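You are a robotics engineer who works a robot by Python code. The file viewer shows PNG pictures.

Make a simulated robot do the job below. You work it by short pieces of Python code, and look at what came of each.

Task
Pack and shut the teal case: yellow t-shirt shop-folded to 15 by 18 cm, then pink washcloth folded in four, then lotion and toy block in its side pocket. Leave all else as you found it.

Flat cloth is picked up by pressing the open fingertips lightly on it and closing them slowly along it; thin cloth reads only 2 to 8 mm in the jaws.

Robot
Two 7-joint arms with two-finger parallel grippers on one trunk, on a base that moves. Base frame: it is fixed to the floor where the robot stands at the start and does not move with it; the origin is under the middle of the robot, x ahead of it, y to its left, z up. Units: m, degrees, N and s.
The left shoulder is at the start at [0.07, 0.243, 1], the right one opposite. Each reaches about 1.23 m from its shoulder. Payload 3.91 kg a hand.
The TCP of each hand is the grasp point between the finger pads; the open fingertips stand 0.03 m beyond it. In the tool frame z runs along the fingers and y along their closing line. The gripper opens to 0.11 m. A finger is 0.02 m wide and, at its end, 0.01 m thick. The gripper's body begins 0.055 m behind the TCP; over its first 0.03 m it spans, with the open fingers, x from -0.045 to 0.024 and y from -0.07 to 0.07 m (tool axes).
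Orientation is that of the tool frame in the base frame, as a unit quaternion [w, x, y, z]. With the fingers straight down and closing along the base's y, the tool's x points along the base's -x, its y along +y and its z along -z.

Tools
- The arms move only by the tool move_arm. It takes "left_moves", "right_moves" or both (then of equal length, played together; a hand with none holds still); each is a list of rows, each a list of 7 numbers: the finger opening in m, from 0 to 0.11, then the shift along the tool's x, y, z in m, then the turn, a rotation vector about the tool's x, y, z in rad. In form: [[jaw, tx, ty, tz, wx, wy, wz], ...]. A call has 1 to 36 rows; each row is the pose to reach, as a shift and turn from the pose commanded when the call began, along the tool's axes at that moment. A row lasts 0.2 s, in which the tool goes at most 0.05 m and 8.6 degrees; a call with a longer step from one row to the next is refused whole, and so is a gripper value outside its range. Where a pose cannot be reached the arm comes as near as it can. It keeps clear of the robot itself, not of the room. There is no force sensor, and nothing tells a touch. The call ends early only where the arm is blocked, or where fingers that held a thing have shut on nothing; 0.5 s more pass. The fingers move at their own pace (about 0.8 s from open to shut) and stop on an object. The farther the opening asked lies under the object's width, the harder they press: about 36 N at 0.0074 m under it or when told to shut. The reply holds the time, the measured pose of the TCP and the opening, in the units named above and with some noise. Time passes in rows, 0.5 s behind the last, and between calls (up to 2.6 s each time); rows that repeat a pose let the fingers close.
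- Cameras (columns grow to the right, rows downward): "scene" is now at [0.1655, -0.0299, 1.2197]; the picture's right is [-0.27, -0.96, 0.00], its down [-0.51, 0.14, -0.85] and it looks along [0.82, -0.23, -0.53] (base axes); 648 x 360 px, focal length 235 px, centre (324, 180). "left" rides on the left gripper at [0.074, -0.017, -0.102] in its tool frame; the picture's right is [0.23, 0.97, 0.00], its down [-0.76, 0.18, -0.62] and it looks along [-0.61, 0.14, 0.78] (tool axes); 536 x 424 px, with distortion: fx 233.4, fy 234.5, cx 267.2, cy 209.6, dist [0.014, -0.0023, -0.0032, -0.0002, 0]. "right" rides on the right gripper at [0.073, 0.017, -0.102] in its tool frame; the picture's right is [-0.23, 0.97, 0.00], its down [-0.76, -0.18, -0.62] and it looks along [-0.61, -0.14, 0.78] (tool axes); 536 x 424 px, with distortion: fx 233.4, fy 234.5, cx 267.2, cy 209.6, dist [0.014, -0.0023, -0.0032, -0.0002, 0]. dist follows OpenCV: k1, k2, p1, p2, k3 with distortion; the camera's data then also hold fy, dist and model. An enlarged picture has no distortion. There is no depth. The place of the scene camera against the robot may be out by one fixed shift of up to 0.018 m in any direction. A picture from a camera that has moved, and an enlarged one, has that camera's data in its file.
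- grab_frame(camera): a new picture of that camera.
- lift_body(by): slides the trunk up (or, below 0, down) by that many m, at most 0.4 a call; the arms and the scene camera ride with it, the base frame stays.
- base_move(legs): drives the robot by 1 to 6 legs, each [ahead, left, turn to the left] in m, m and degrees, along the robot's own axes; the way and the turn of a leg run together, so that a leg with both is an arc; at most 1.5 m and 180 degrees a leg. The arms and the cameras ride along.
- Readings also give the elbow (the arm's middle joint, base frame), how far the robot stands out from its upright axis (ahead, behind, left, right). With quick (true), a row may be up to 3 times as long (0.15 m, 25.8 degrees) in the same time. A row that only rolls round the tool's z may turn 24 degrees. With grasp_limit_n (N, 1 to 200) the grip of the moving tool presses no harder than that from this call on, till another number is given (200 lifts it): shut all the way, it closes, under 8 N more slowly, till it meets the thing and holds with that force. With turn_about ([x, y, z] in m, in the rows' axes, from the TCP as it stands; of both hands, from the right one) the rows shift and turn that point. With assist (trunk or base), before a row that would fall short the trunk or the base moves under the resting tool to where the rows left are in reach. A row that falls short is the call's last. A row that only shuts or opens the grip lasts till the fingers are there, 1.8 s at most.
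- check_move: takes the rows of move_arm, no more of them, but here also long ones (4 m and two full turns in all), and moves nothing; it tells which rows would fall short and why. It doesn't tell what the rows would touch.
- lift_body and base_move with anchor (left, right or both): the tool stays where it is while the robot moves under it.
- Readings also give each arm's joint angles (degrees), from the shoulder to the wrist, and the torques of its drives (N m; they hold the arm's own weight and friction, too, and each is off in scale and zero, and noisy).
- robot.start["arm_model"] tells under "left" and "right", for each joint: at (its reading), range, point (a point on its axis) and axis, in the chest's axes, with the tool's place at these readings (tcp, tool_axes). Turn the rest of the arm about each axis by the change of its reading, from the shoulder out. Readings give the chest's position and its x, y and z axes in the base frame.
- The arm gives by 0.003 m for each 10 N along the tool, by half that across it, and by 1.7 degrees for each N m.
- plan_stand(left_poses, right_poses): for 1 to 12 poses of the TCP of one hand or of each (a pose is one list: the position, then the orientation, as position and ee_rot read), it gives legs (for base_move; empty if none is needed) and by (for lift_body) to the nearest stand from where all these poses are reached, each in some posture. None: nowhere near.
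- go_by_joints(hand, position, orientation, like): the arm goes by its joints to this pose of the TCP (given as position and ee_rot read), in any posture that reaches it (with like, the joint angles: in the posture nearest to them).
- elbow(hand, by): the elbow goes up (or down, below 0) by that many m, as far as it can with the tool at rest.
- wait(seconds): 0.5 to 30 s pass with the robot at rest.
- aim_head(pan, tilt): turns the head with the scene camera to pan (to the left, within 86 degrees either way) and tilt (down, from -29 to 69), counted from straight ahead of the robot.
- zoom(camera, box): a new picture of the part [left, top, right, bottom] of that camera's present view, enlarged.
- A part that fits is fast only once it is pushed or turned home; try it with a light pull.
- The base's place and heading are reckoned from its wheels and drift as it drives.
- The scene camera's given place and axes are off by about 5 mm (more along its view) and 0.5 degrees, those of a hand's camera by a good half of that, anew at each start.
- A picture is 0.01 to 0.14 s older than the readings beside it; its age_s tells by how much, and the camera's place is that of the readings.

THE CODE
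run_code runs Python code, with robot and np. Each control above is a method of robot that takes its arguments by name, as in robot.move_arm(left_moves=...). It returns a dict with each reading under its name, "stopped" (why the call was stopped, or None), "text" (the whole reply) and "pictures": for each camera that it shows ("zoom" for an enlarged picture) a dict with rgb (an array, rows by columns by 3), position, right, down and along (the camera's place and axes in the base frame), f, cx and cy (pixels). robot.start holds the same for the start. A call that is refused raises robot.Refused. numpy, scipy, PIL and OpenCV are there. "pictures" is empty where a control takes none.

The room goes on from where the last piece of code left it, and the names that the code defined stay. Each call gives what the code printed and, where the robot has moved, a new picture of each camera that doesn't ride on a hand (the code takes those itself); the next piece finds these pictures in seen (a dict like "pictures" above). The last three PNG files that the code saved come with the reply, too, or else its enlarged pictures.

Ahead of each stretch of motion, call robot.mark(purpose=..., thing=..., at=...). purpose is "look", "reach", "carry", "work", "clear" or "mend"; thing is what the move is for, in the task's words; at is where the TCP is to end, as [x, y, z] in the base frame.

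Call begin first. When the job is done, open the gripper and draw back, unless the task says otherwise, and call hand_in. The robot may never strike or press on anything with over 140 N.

Request:
begin()

```text
The code runs in /workdir/runs/start0.
time: 0.0
left_position: [0.7332, 0.2649, 0.9666]
left_ee_rot: [-0.001, 0.001, 1.0, 0.001]
left_opening: 0.1099
left_joint angles: [104.3, 53.0, -90.2, 107.8, 101.3, -97.8, 55.5]
left_joint torques: [33.36, -9.16, 12.54, -8.23, 0.03, -0.32, 0.49]
left_elbow: [0.414, 0.652, 1.087]
right_position: [0.7756, -0.3735, 1.003]
right_ee_rot: [-0.001, 0.0, 1.0, 0.0]
right_opening: 0.1099
right_joint angles: [112.1, 56.8, -98.0, 98.6, -76.8, 98.3, -138.1]
right_joint torques: [34.75, -12.46, 18.43, 2.07, -0.21, 0.35, 0.25]
right_elbow: [0.375, -0.675, 1.118]
trunk travel left (down, up): [-0.445, 0.495]
robot x, y, heading: [0.0012, -0.0002, -0.1]
stands out: [0.84, 0.27, 0.73, 0.76]
chest position: [0.0093, -0.0005, 0.9992]
chest axes: [[1.0, 0.0, -0.0093], [0.0, 1.0, 0.0005], [0.0093, -0.0005, 1.0]]
head pan, tilt: [-15.7, 31.5]
at 0 s; pictures: scene
```

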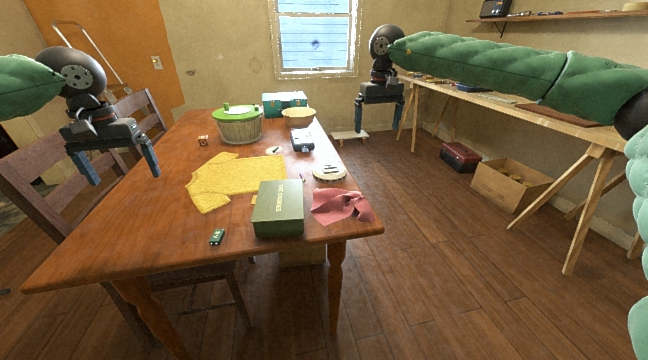

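```python
print(robot.start.keys())
for k,v in robot.start.items():
    if k not in('pictures','text'): print(k,v)
from PIL import Image
def show(p,name,scale=1):
    im=Image.fromarray(p['rgb'].astype(np.uint8))
    if scale!=1: im=im.resize((int(im.width*scale),int(im.height*scale)),Image.LANCZOS)
    im.save(name)
z1=robot.zoom(camera='scene',box=[160,70,400,270])['pictures']['zoom']
print({k:v for k,v in z1.items() if k!='rgb'},z1['rgb'].shape)
show(z1,'z1.png')
l=robot.grab_frame(camera='left')['pictures']['left'];show(l,'l.png',1.5)
r=robot.grab_frame(camera='right')['pictures']['right'];show(r,'r.png',1.5)
print({k:v for k,v in l.items() if k!='rgb'})
```

```text
dict_keys(['stopped', 'text', 'time', 'left_position', 'left_ee_rot', 'left_opening', 'left_joint angles', 'left_joint torques', 'left_elbow', 'right_position', 'right_ee_rot', 'right_opening', 'right_joint angles', 'right_joint torques', 'right_elbow', 'trunk travel left (down, up)', 'robot x, y, heading', 'stands out', 'chest position', 'chest axes', 'head pan, tilt', 'pictures', 'arm_model'])
stopped None
time 0.0
left_position [0.7332, 0.2649, 0.9666]
left_ee_rot [-0.001, 0.001, 1.0, 0.001]
left_opening 0.1099
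left_joint angles [104.3, 53.0, -90.2, 107.8, 101.3, -97.8, 55.5]
left_joint torques [33.36, -9.16, 12.54, -8.23, 0.03, -0.32, 0.49]
left_elbow [0.414, 0.652, 1.087]
right_position [0.7756, -0.3735, 1.003]
right_ee_rot [-0.001, 0.0, 1.0, 0.0]
right_opening 0.1099
right_joint angles [112.1, 56.8, -98.0, 98.6, -76.8, 98.3, -138.1]
right_joint torques [34.75, -12.46, 18.43, 2.07, -0.21, 0.35, 0.25]
right_elbow [0.375, -0.675, 1.118]
trunk travel left (down, up) [-0.445, 0.495]
robot x, y, heading [0.0012, -0.0002, -0.1]
stands out [0.84, 0.27, 0.73, 0.76]
chest position [0.0093, -0.0005, 0.9992]
chest axes [[1.0, 0.0, -0.0093], [0.0, 1.0, 0.0005], [0.0093, -0.0005, 1.0]]
head pan, tilt [-15.7, 31.5]
arm_model {'left': {'at': [104.28, 52.98, -90.22, 107.84, 101.25, -97.76, 55.52], 'range': [[-66.0, 170.0], [-23.0, 147.0], [-147.0, 147.0], [2.0, 144.0], [-164.0, 164.0], [-115.0, 115.0], [-172.0, 172.0]], 'point': [[0.0607, 0.1564, 0.0012], [0.0607, 0.243, 0.0012], [0.1551, 0.3725, 0.0261], [0.4042, 0.6524, 0.0917], [0.5226, 0.5432, 0.1223], [0.7118, 0.2656, 0.1712], [0.7128, 0.2657, 0.1162]], 'axis': [[0.0, -1.0, 0.0005], [-0.2556, 0.0005, 0.9668], [-0.5821, -0.7985, -0.1535], [0.2526, 0.0019, -0.9676], [-0.5574, 0.8177, -0.1439], [-0.825, -0.565, -0.0148], [-0.0172, -0.001, 0.9999]], 'slides': [False, False, False, False, False, False, False], 'tcp': [0.7151, 0.2658, -0.0188], 'tool_axes': [[-0.9999, 0.0013, -0.0172], [0.0013, 1.0, 0.001], [0.0172, 0.001, -0.9999]]}, 'right': {'at': [112.08, 56.84, -98.03, 98.61, -76.81, 98.3, -138.08], 'range': [[-66.0, 170.0], [-23.0, 147.0], [-147.0, 147.0], [2.0, 144.0], [-164.0, 164.0], [-115.0, 115.0], [-172.0, 172.0]], 'point': [[0.0607, -0.1554, 0.0014], [0.0607, -0.242, 0.0014], [0.1426, -0.3778, 0.0356], [0.3642, -0.6746, 0.1224],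 [0.5045, -0.5967, 0.1561], [0.7537, -0.3723, 0.209], [0.7546, -0.3724, 0.154]], 'axis': [[0.0, -1.0, 0.0005], [0.3845, -0.0004, -0.9231], [0.505, -0.837, 0.2107], [-0.2728, 0.0769, 0.959], [0.7341, 0.661, 0.1558], [-0.6677, 0.7443, -0.0117], [0.0164, -0.001, -0.9999]], 'slides': [False, False, False, False, False, False, False], 'tcp': [0.7568, -0.3725, 0.019], 'tool_axes': [[-0.9999, 0.0004, -0.0164], [0.0004, 1.0, -0.001], [0.0164, -0.001, -0.9999]]}}
{'position': array([ 0.1655, -0.0299,  1.2197]), 'right': array([-0.2712, -0.9625,  0.0021]), 'down': array([-0.5103,  0.1419, -0.8482]), 'along': array([ 0.8161, -0.2311, -0.5297]), 'f': 422.7, 'cx': 403.2, 'cy': 198.0, 'age_s': 0.071} (360, 648, 3)
{'position': array([0.6595, 0.248 , 1.0693]), 'right': array([-0.2247,  0.9744,  0.0018]), 'down': array([0.7629, 0.1748, 0.6224]), 'along': array([ 0.6062,  0.1412, -0.7827]), 'f': 233.4, 'cx': 267.2, 'cy': 209.6, 'fy': 234.5, 'dist': array([ 0.014 , -0.0023, -0.0032, -0.0002,  0.    ]), 'model': 'radial', 'age_s': 0.097}
at 0 s; pictures: z1.png, l.png, r.png
```

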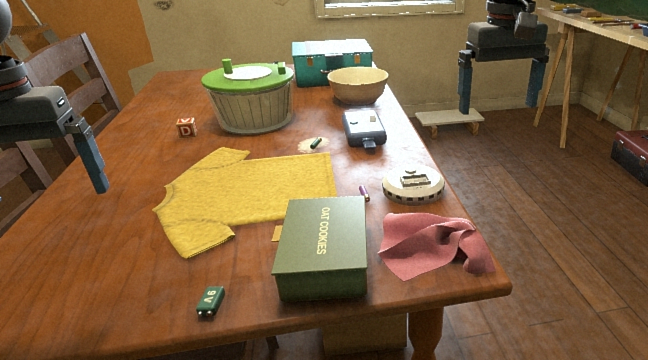

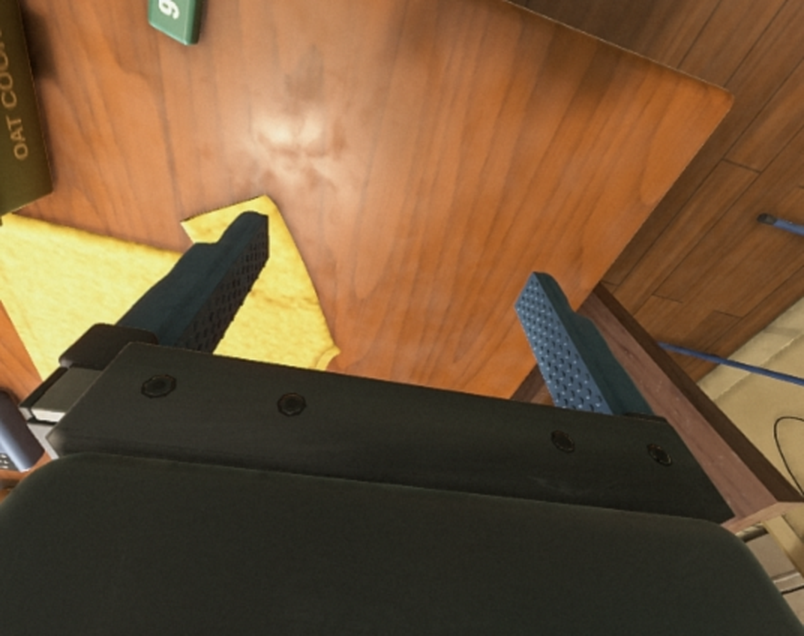

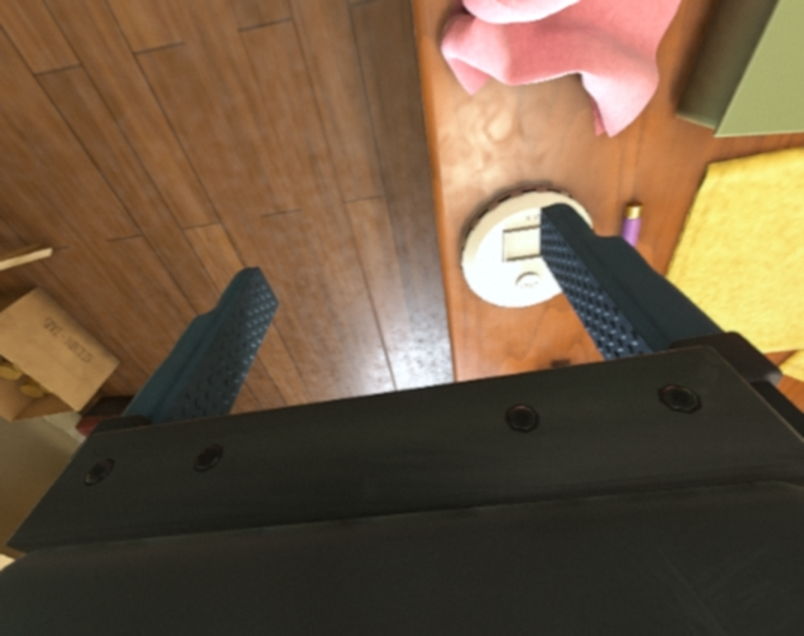

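```python
def zm(cam,box,name,scale=1.5):
    p=robot.zoom(camera=cam,box=box)['pictures']['zoom']; show(p,name,scale); return p
z2=zm('scene',[235,80,345,141],'z2.png')
z3=zm('scene',[250,125,360,186],'z3.png')
z4=zm('scene',[175,100,285,161],'z4.png')
```

```text
at 0 s; pictures: z2.png, z3.png, z4.png
```

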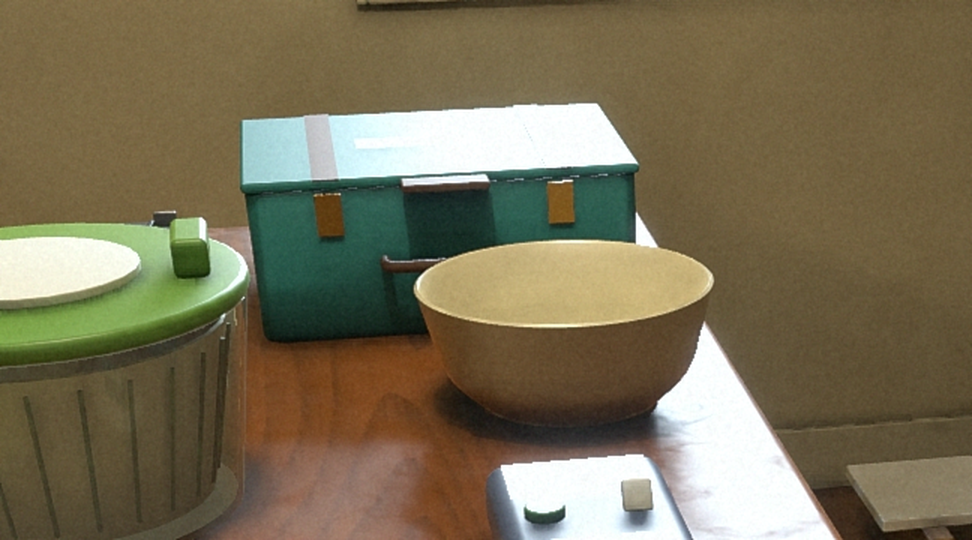

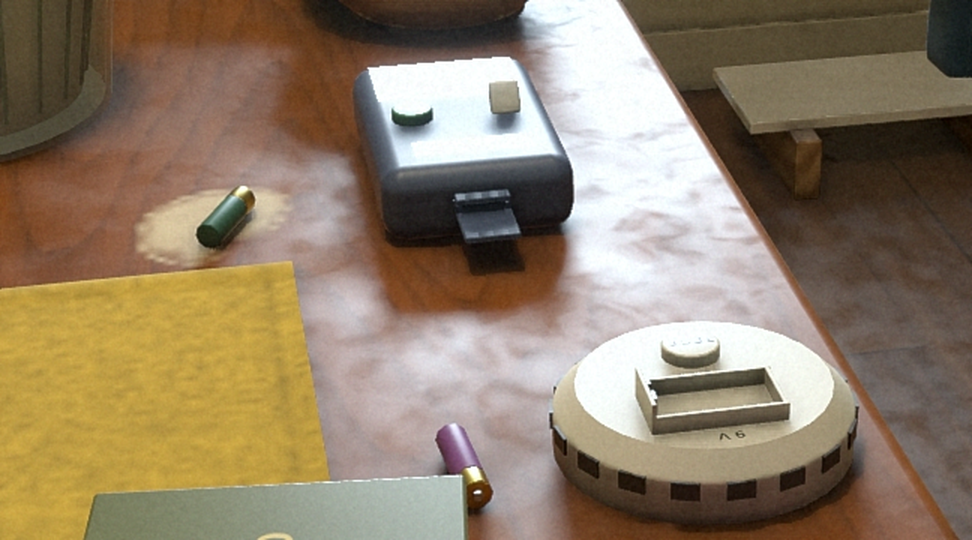

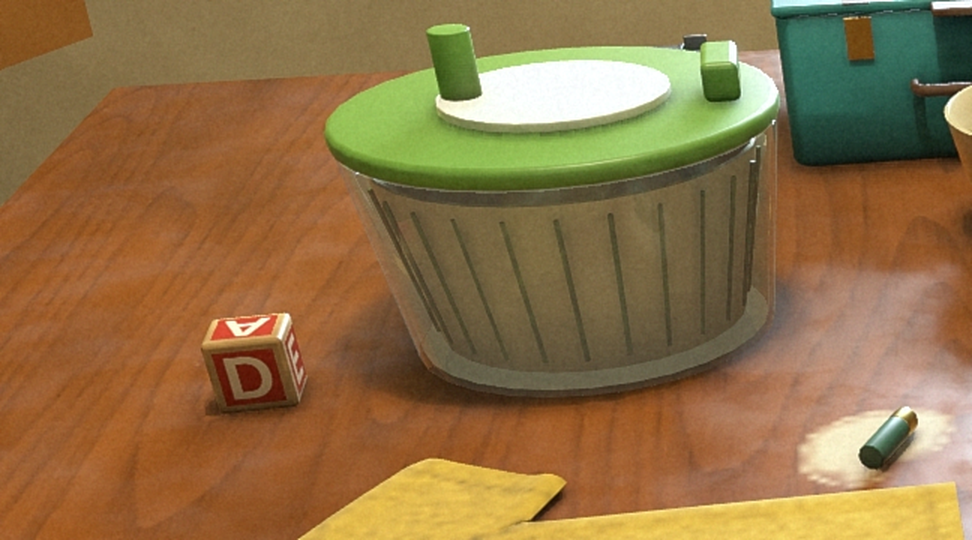

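```python
z5=zm('scene',[175,140,315,218],'z5.png')
z6=zm('scene',[280,165,400,232],'z6.png')
z7=zm('scene',[180,190,320,268],'z7.png')
```

```text
at 0 s; pictures: z5.png, z6.png, z7.png
```

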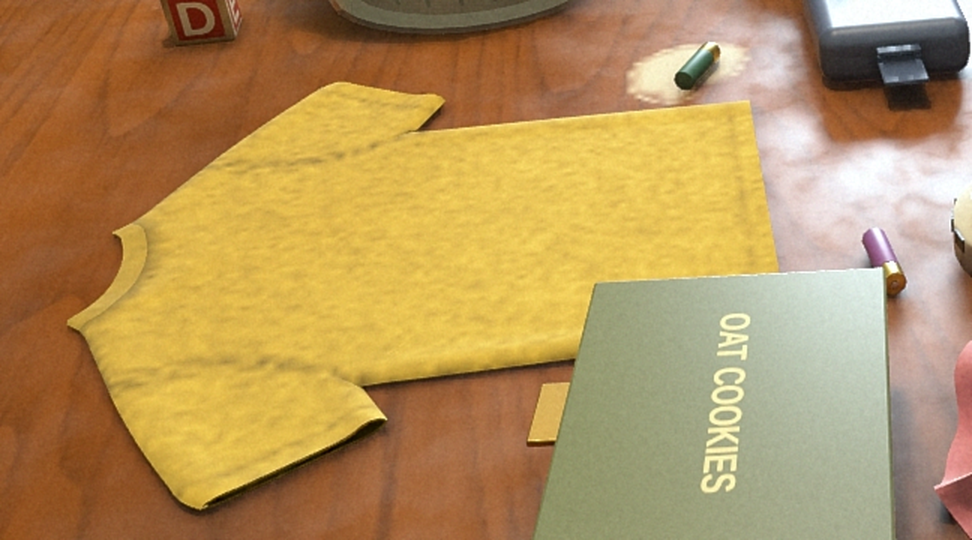

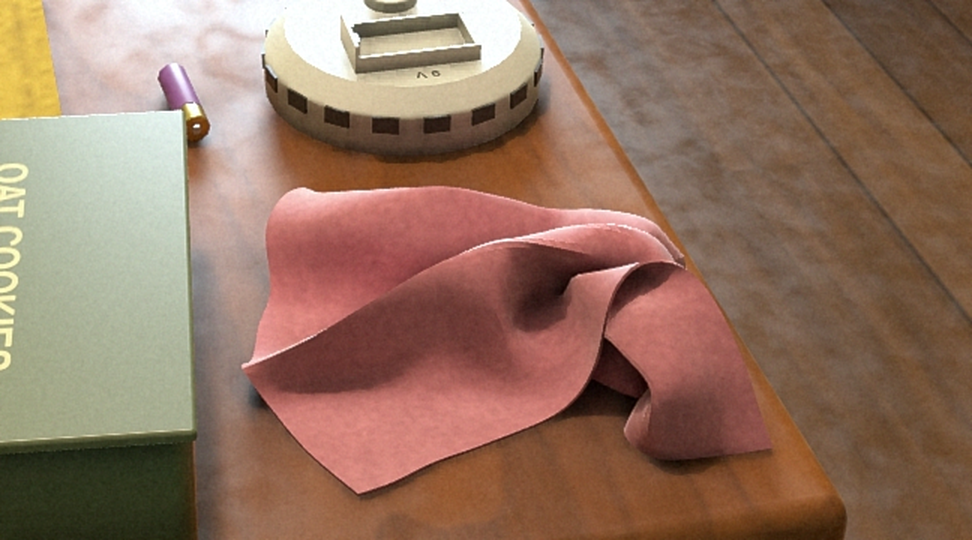

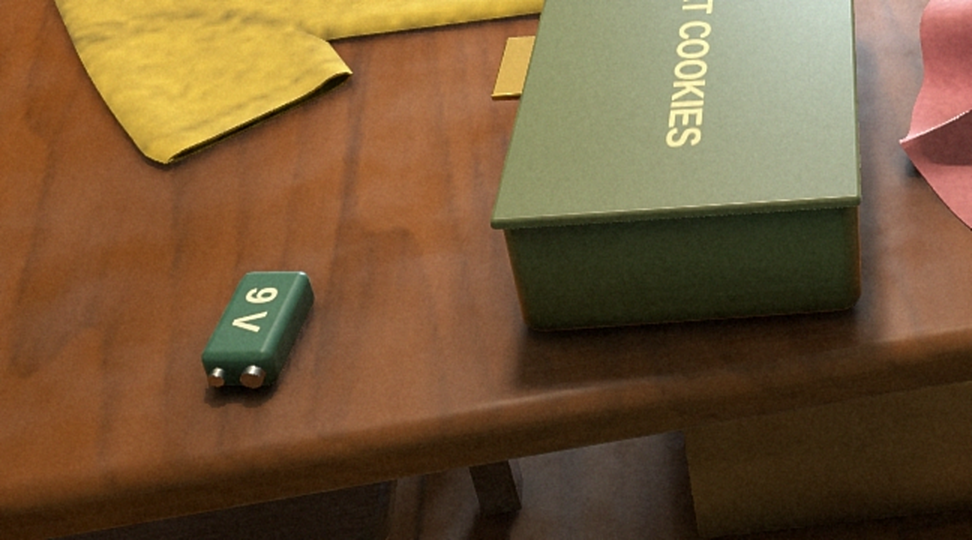

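```python
import cv2
from scipy.spatial.transform import Rotation as Rot
def ray(p,u,v,s=1):
    u=(u+0.5)/s-0.5;v=(v+0.5)/s-0.5
    if 'dist' in p and p.get('dist') is not None:
        K=np.array([[p['f'],0,p['cx']],[0,p.get('fy',p['f']),p['cy']],[0,0,1]])
        x,y=cv2.undistortPoints(np.array([[[u,v]]],float),K,np.array(p['dist'],float))[0,0]
    else:
        x=(u-p['cx'])/p['f'];y=(v-p['cy'])/p['f']
    d=p['along']+x*p['right']+y*p['down']
    return np.array(p['position']),d/np.linalg.norm(d)
def onz(p,u,v,z,s=1):
    o,d=ray(p,u,v,s); return o+d*(z-o[2])/d[2]
def tri(*rays):
    A=np.zeros((3,3));b=np.zeros(3)
    for o,d in rays:
        M=np.eye(3)-np.outer(d,d);A+=M;b+=M@o
    X=np.linalg.solve(A,b)
    return X,[round(float(np.linalg.norm(np.cross(X-o,d))),4) for o,d in rays]
def proj(p,X):
    X=np.atleast_2d(X)-p['position']
    x=X@p['right'];y=X@p['down'];z=X@p['along']
    x=x/z;y=y/z
    if p.get('dist') is not None:
        k1,k2,p1,p2,k3=p['dist'];r2=x*x+y*y;f=1+k1*r2+k2*r2*r2+k3*r2**3
        x,y=x*f+2*p1*x*y+p2*(r2+2*x*x),y*f+p1*(r2+2*y*y)+2*p2*x*y
    return np.stack([p['f']*x+p['cx'],p.get('fy',p['f'])*y+p['cy']],1)
np.set_printoptions(precision=4,suppress=True)
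# sleeve corner near (underarm side)
print('sleeve',tri(ray(z7,352,73,1.5),ray(l,181,221,1.5)))
print('sleeve2',tri(ray(z7,166,164,1.5),ray(l,268,196,1.5)))
print('batt tip',tri(ray(z3,480,493,1.5),ray(r,634,204,1.5)))
print('collar',tri(ray(z5,68,323,1.5),ray(l,339,353,1.5)))
s0=robot.start['pictures']['scene']
print('corner',tri(ray(s0,21,287),ray(l,731,92,1.5)))
```

```text
sleeve (array([0.828 , 0.0903, 0.7691]), [0.005, 0.005])
sleeve2 (array([0.7898, 0.1647, 0.7629]), [0.0058, 0.0058])
batt tip (array([ 0.8867, -0.1598,  0.76  ]), [0.0011, 0.0011])
collar (array([0.9567, 0.2473, 0.77  ]), [0.0071, 0.0071])
corner (array([0.6379, 0.5088, 0.7527]), [0.0054, 0.0054])
at 0 s; pictures: none, as the robot has not moved
```

```python
from PIL import ImageDraw
def topdown(p,z,x0,x1,y0,y1,res,name=None,grid=0.1):
    # image: up=+x, left=+y
    H=int(round((x1-x0)/res));W=int(round((y1-y0)/res))
    xs=x1-(np.arange(H)+.5)*res; ys=y1-(np.arange(W)+.5)*res
    X,Y=np.meshgrid(xs,ys,indexing='ij')
    P=np.stack([X.ravel(),Y.ravel(),np.full(X.size,z)],1)
    uv=proj(p,P).astype(np.float32)
    bad=((P-p['position'])@p['along'])<0.01
    uv[bad]=-10
    im=cv2.remap(p['rgb'].astype(np.uint8),uv[:,0].reshape(H,W),uv[:,1].reshape(H,W),cv2.INTER_CUBIC)
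    raw=im.copy()
    if name:
        I=Image.fromarray(im);d=ImageDraw.Draw(I,'RGBA')
        for x in np.arange(np.ceil(x0/grid)*grid,x1,grid):
            v=(x1-x)/res; d.line([0,v,W,v],fill=(255,255,255,80)); d.text((2,v-11),f'{x:.2f}',fill=(0,255,255,255))
        for y in np.arange(np.ceil(y0/grid)*grid,y1,grid):
            u=(y1-y)/res; d.line([u,0,u,H],fill=(255,255,255,80)); d.text((u+2,2),f'{y:.2f}',fill=(0,255,255,255))
        I.save(name)
    return raw
zz=robot.zoom(camera='scene',box=[10,70,400,300])['pictures']['zoom']
topdown(zz,0.755,0.5,2.3,-0.6,0.8,0.0018,'td.png')
for n,(p,u,v) in dict(caseFL=(z2,267,341),bowl=(z2,570,424),block=(z4,255,410),spin=(z4,590,393),farL=(z4,112,88),farR=(z2,637,213),nearR=(z6,843,510)).items():
    print(n,onz(p,u,v,0.755,1.5))
```

```text
caseFL [ 1.7001 -0.0709  0.755 ]
bowl [ 1.4676 -0.2503  0.755 ]
block [1.3332 0.2439 0.755 ]
spin [1.3086 0.0678 0.755 ]
farL [2.0499 0.4476 0.755 ]
farR [ 1.986  -0.4075  0.755 ]
nearR [ 0.5894 -0.3265  0.755 ]
at 0 s; pictures: td.png
```

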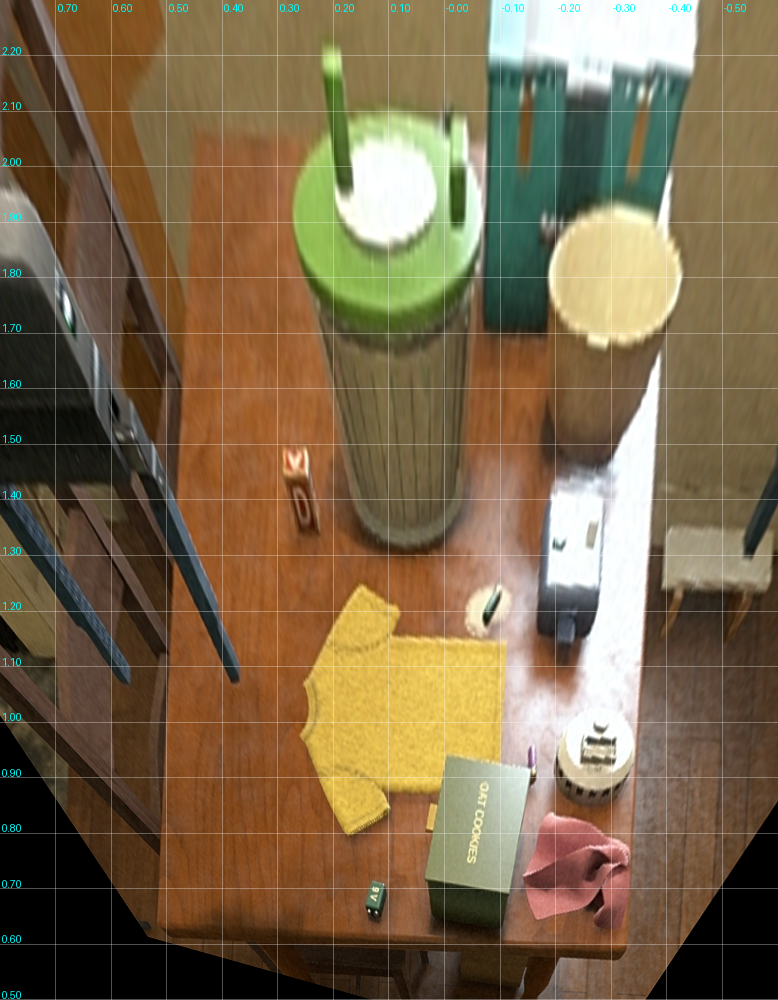

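```python
topdown(s0,0.0,0.2,3.6,-2.6,1.0,0.004,'floor.png',grid=0.25)
for n,(u,v) in dict(leg1=(565,274),leg2=(508,229),leg3=(396,140),leg4=(412,153),box1=(512,215),box2=(470,187),tool=(460,173),dolly=(340,145),tleg=(331,362)).items(): print(n,onz(s0,u,v,0))
za=zm('scene',[256,86,316,120],'za.png')
zb=zm('scene',[180,165,240,199],'zb.png')
```

```text
leg1 [ 0.6345 -1.6647  0.    ]
leg2 [ 1.0254 -1.6833  0.    ]
leg3 [ 2.7659 -1.7757  0.    ]
leg4 [ 2.3515 -1.7494  0.    ]
box1 [ 1.14   -1.8574  0.    ]
box2 [ 1.5583 -1.8481  0.    ]
tool [ 1.7998 -1.9516  0.    ]
dolly [ 2.809  -0.9916  0.    ]
tleg [ 0.5893 -0.1838  0.    ]
at 0 s; pictures: floor.png, za.png, zb.png
```

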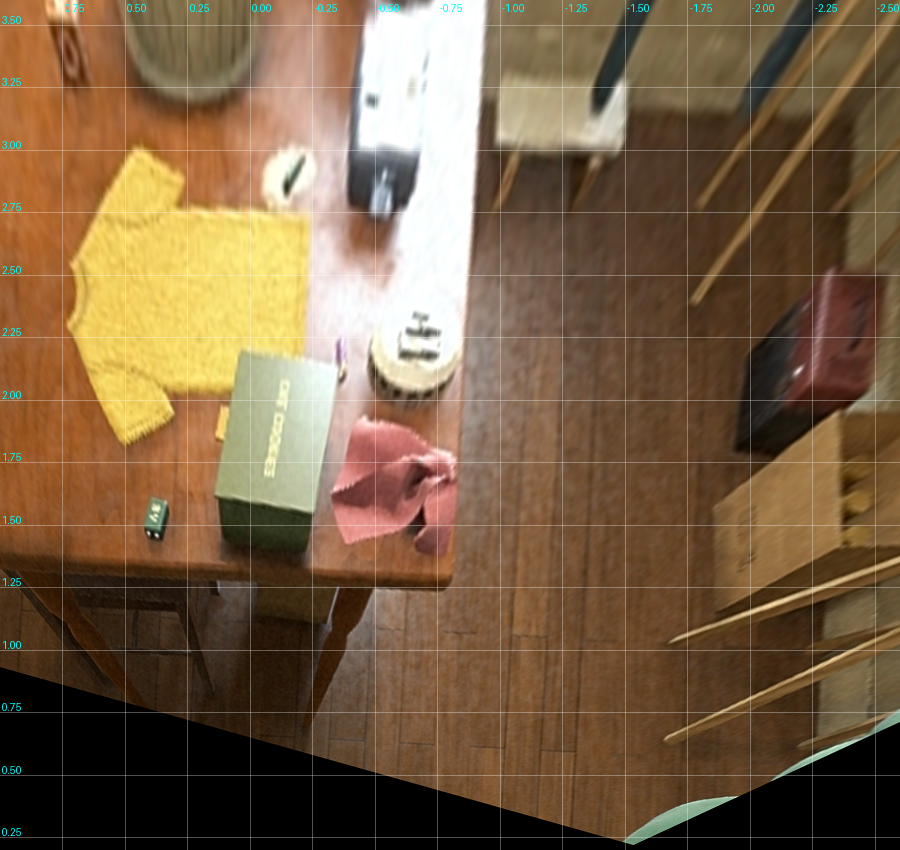

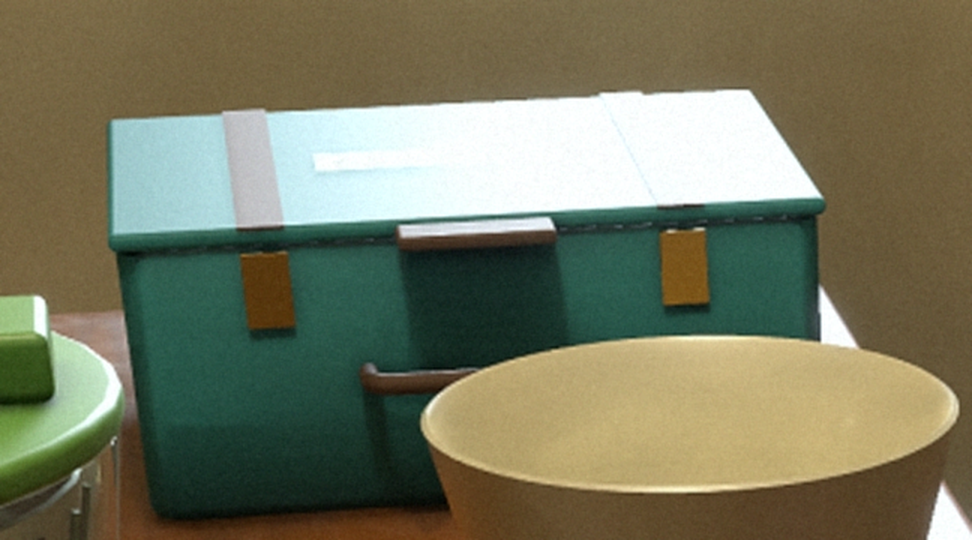

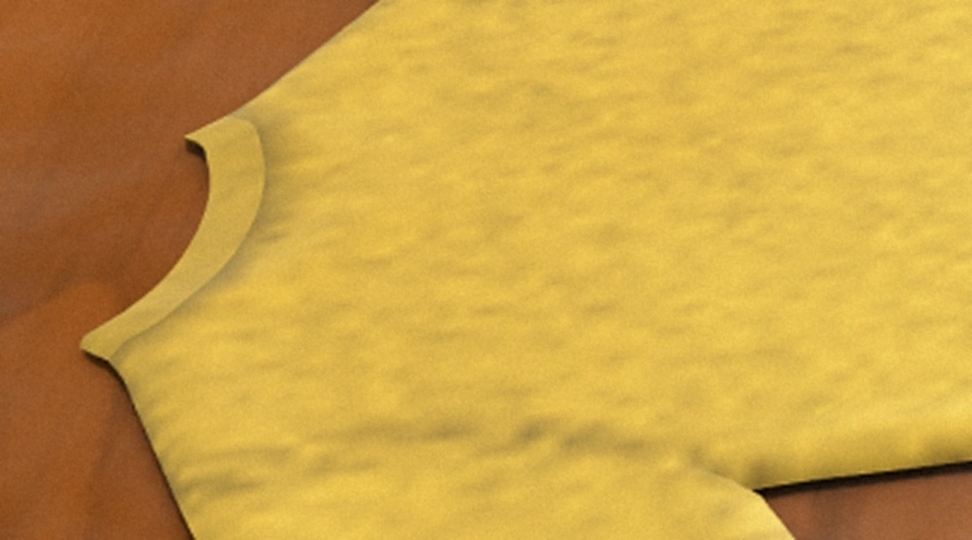

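```python
robot.mark(purpose='look',thing='floor beside the table',at=[0.776,-0.374,1.203])
R=robot.lift_body(by=0.2)
zs=robot.zoom(camera='scene',box=[170,140,420,300])['pictures']['zoom']; show(zs,'zs.png',1.5)
s1=robot.grab_frame(camera='scene')['pictures']['scene']
l1=robot.grab_frame(camera='left')['pictures']['left']
r1=robot.grab_frame(camera='right')['pictures']['right']
zs2=robot.zoom(camera='scene',box=[215,110,345,183])['pictures']['zoom']; show(zs2,'zs2.png',1.5)
R=robot.aim_head(pan=-60,tilt=55)
print(R['text'])
```

```text
time: 4.6
left_position: [0.7336, 0.2647, 1.1666]
left_ee_rot: [-0.001, 0.001, 1.0, 0.001]
left_opening: 0.1099
left_joint angles: [104.5, 53.0, -90.4, 108.0, 101.5, -97.8, 55.6]
left_joint torques: [33.41, -8.99, 13.43, -8.09, 0.09, -0.33, 0.57]
left_elbow: [0.414, 0.652, 1.287]
right_position: [0.7757, -0.3737, 1.2027]
right_ee_rot: [-0.002, 0.0, 1.0, 0.0]
right_opening: 0.1099
right_joint angles: [112.4, 56.9, -98.3, 98.8, -76.6, 98.3, -138.0]
right_joint torques: [35.03, -12.86, 18.41, 1.92, -0.2, 0.38, 0.26]
right_elbow: [0.373, -0.676, 1.318]
trunk travel left (down, up): [-0.645, 0.295]
robot x, y, heading: [0.0012, -0.0002, -0.1]
stands out: [0.84, 0.27, 0.74, 0.76]
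chest position: [0.0112, -0.0006, 1.1976]
chest axes: [[1.0, 0.0, -0.0094], [0.0, 1.0, 0.0005], [0.0094, -0.0005, 1.0]]
head pan, tilt: [-60.1, 55.0]
at 5 s; pictures: scene, zs.png, zs2.png
```

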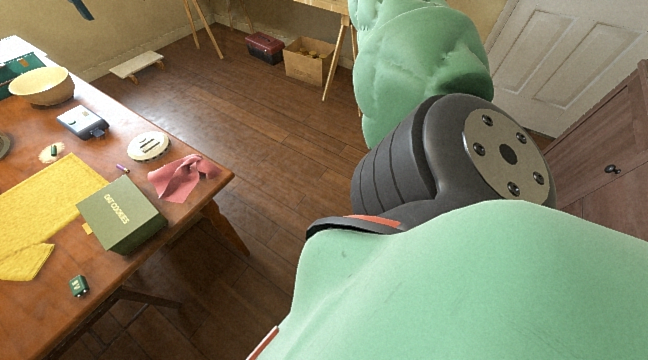

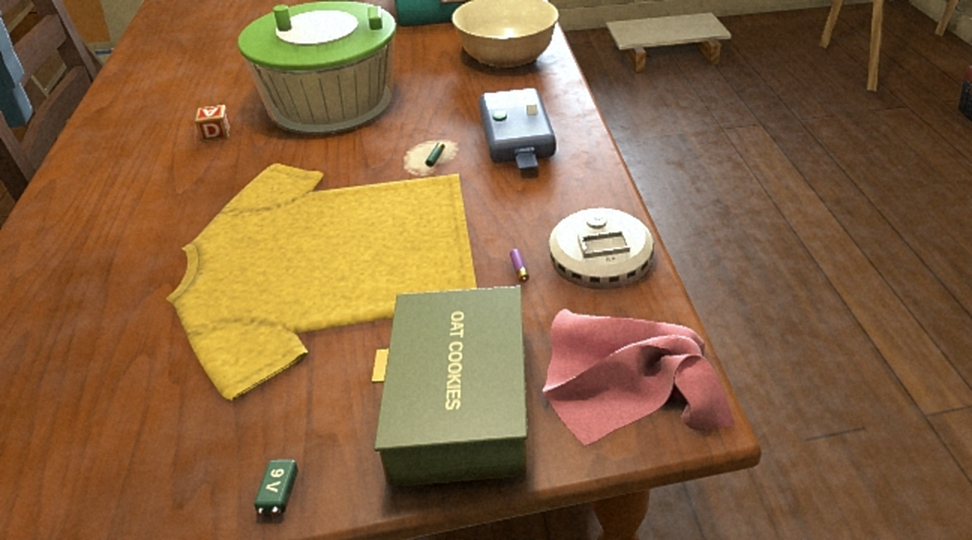

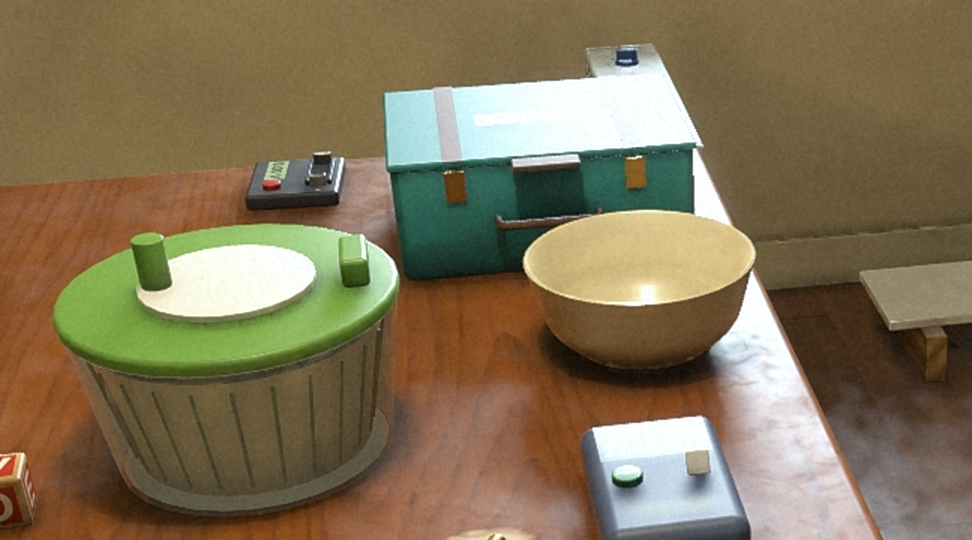

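```python
s2=seen['scene']
topdown(s2,0.0,-1.2,2.4,-2.6,0.6,0.004,'floor.png',grid=0.25)
zc=zm('scene',[448,20,648,260],'zc.png')
for n,(u,v) in dict(cab=(556,138),cabtop=(640,63),cab2=(575,205)).items(): print(n,onz(s2,u,v,0),onz(s2,u,v,0.8))
```

```text
cab [-0.869  -2.2375  0.    ] [-0.3036 -0.9819  0.8   ]
cabtop [-1.6756 -4.0567  0.    ] [-0.6421 -1.7453  0.8   ]
cab2 [-0.9855 -1.5807  0.    ] [-0.3525 -0.7063  0.8   ]
at 5 s; pictures: floor.png, zc.png
```

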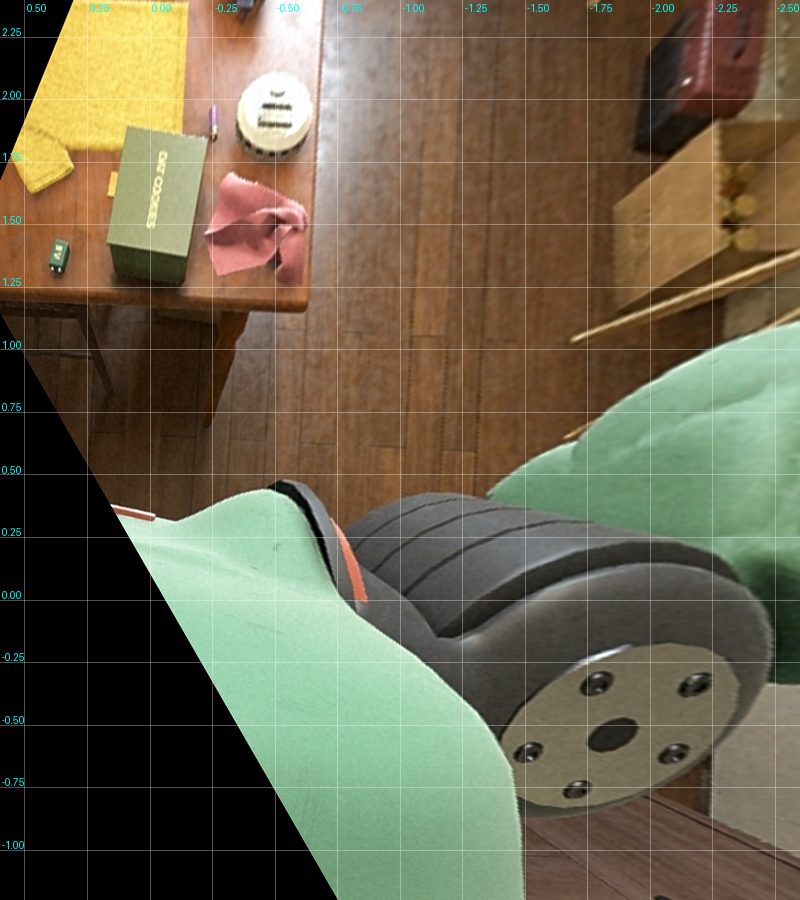

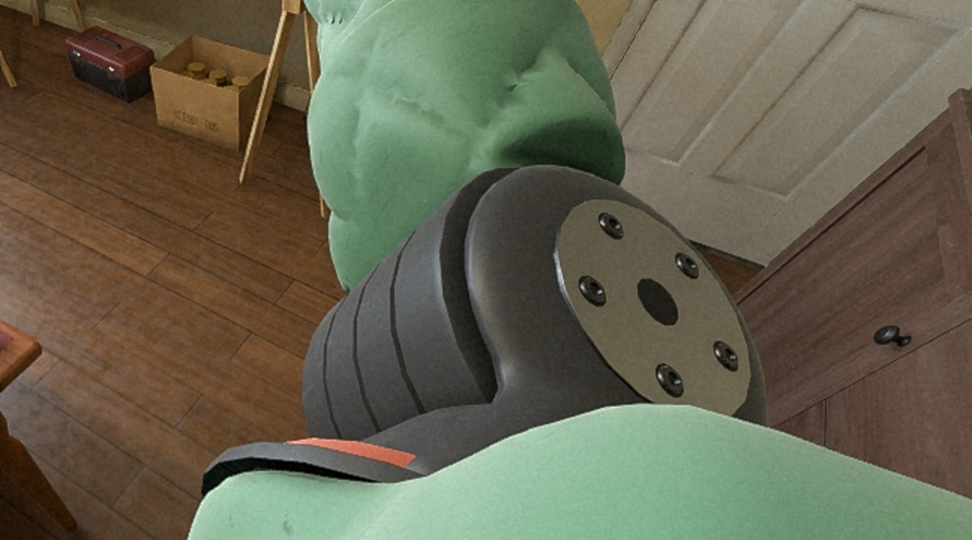

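```python
def leg(p0,p1):
    th=np.radians(p1[2]-p0[2]);h=np.radians(p0[2])+th/2
    d=np.array(p1[:2])-np.array(p0[:2]);k=1 if abs(th)<1e-6 else (th/2)/np.sin(th/2)
    return [float(k*(np.cos(h)*d[0]+np.sin(h)*d[1])),float(k*(-np.sin(h)*d[0]+np.cos(h)*d[1])),float(np.degrees(th))]
p0=[0.0012,-0.0002,-0.1];p1=[0.42,-0.80,40];p2=[1.30,-0.73,88]
legs=[leg(p0,p1),leg(p1,p2)];print(legs)
robot.mark(purpose='reach',thing='teal case',at=[1.70,0.03,1.2])
R=robot.base_move(legs=legs);print(R['stopped'],R['robot x, y, heading'])
R=robot.aim_head(pan=0,tilt=48)
print(R['text'])
```

```text
[[0.12327703873829493, -0.9132237848066737, 40.1], [0.4620767773561925, -0.7829487345679431, 48.00000000000001]]
None [1.3042, -0.719, 87.7]
time: 16.7
left_position: [1.0703, 0.0251, 1.1665]
left_ee_rot: [-0.001, -0.693, 0.721, 0.0]
left_opening: 0.1099
left_joint angles: [104.5, 53.0, -90.4, 108.0, 101.5, -97.8, 55.6]
left_joint torques: [33.29, -9.52, 12.72, -8.53, -0.02, -0.38, 0.55]
left_elbow: [0.671, -0.28, 1.287]
right_position: [1.71, 0.0432, 1.2028]
right_ee_rot: [-0.001, -0.693, 0.721, -0.001]
right_opening: 0.1099
right_joint angles: [112.5, 56.9, -98.3, 98.8, -76.6, 98.3, -138.0]
right_joint torques: [34.59, -13.17, 18.24, 2.03, -0.2, 0.35, 0.25]
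right_elbow: [1.996, -0.37, 1.318]
trunk travel left (down, up): [-0.643, 0.297]
robot x, y, heading: [1.304, -0.7192, 87.7]
stands out: [0.84, 0.27, 0.74, 0.76]
chest position: [1.3082, -0.7066, 1.1976]
chest axes: [[0.0378, 0.9992, -0.0094], [-0.9993, 0.0378, 0.0005], [0.0008, 0.0094, 1.0]]
head pan, tilt: [0.0, 48.0]
at 17 s; pictures: scene
```

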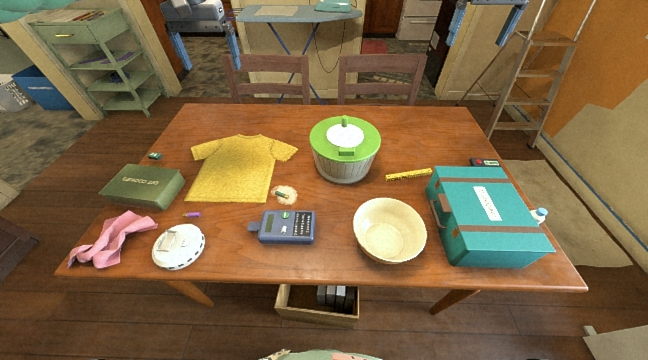

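```python
s3=seen['scene']
c1=zm('scene',[400,150,600,280],'c1.png')
c2=zm('scene',[505,190,575,240],'c2.png')
c3=zm('scene',[140,120,320,222],'c3.png')
```

```text
at 17 s; pictures: c1.png, c2.png, c3.png
```

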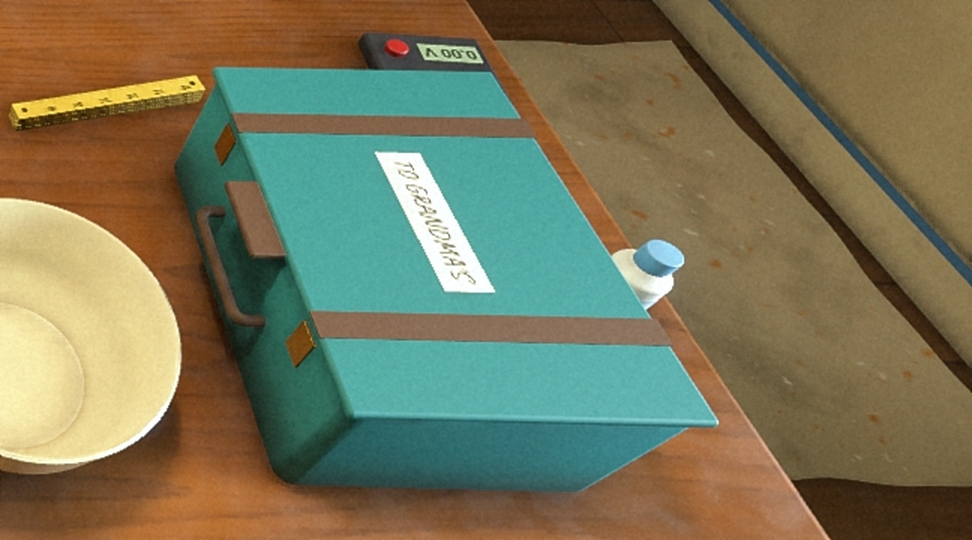

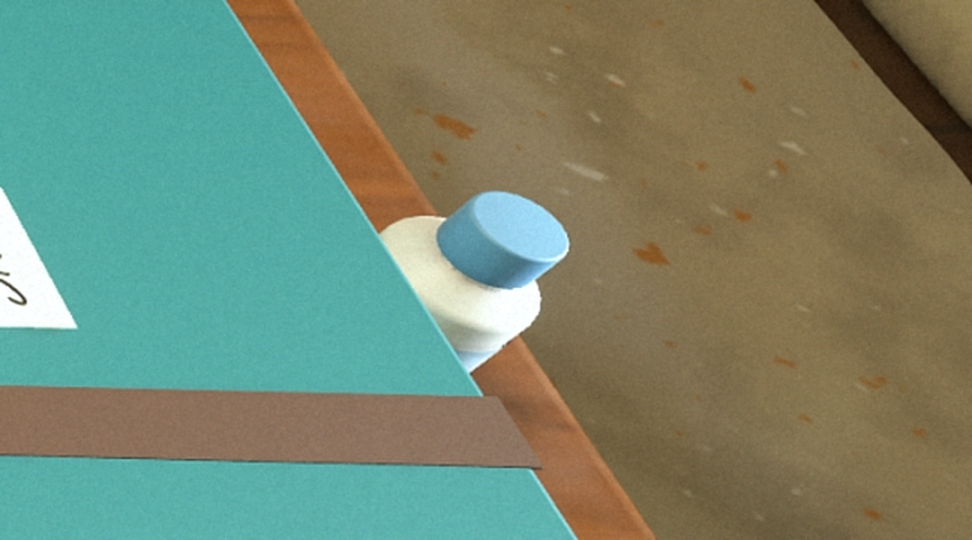

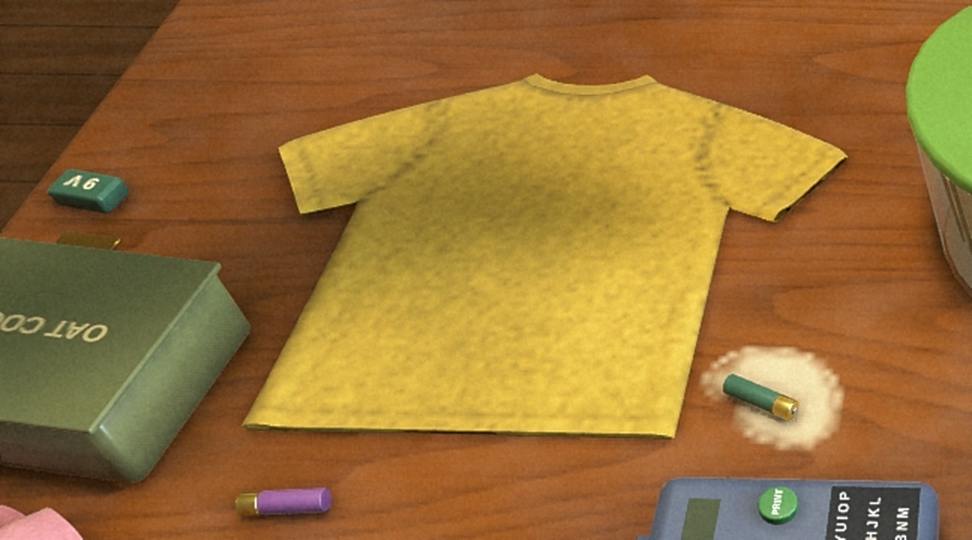

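```python
l3=robot.grab_frame(camera='left')['pictures']['left'];show(l3,'l.png',1.5)
r3=robot.grab_frame(camera='right')['pictures']['right'];show(r3,'r.png',1.5)
topdown(s3,0.755,0.5,2.2,-0.5,0.6,0.0016,'td.png')
```

```text
at 17 s; pictures: l.png, r.png, td.png
```

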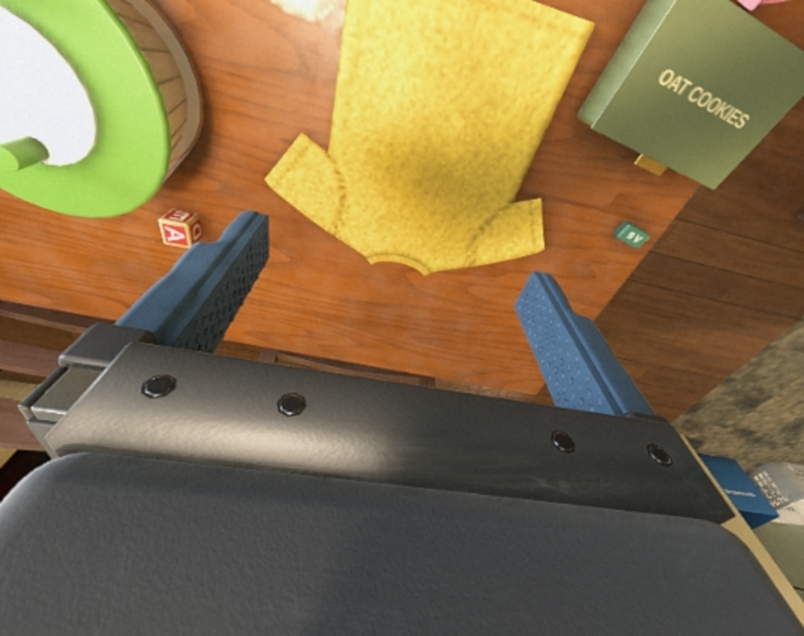

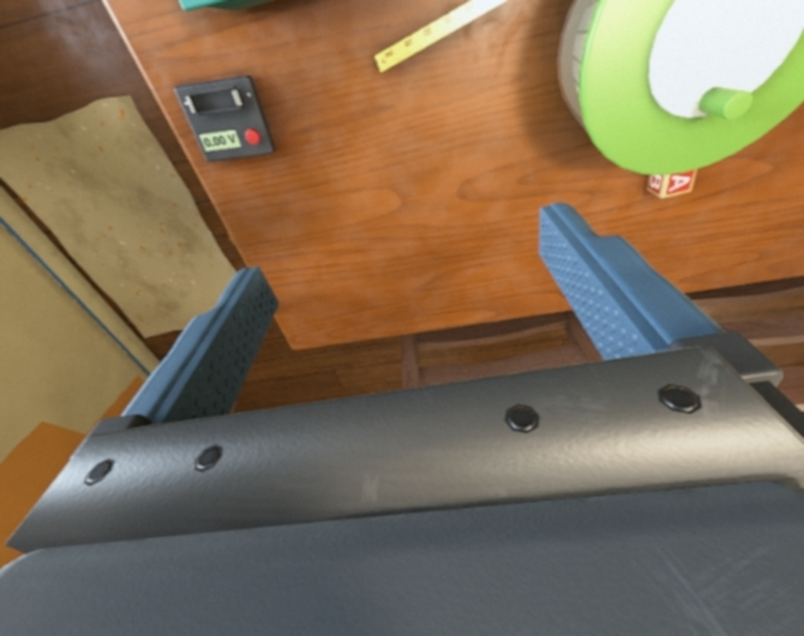

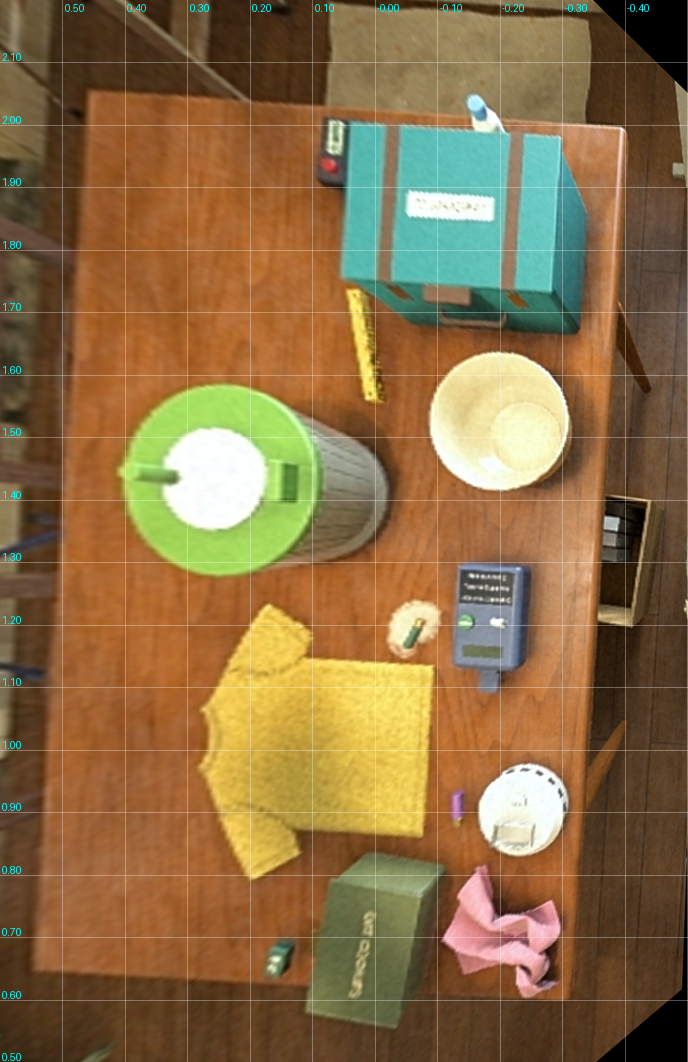

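```python
lz=zm('left',[160,0,420,206],'lz.png',1.6)
print(lz['rgb'].shape)
def ymask(p):
    hsv=cv2.cvtColor(p['rgb'].astype(np.uint8),cv2.COLOR_RGB2HSV)
    m=((hsv[...,0]>=19)&(hsv[...,0]<=36)&(hsv[...,1]>70)&(hsv[...,2]>80)).astype(np.uint8)
    n,lab,st,_=cv2.connectedComponentsWithStats(m)
    i=1+np.argmax(st[1:,4]);return (lab==i).astype(np.uint8)
fl=zm('scene',[150,0,260,75],'fl.png')
fr=zm('scene',[435,0,545,62],'fr.png')
```

```text
(421, 536, 3)
at 17 s; pictures: lz.png, fl.png, fr.png
```

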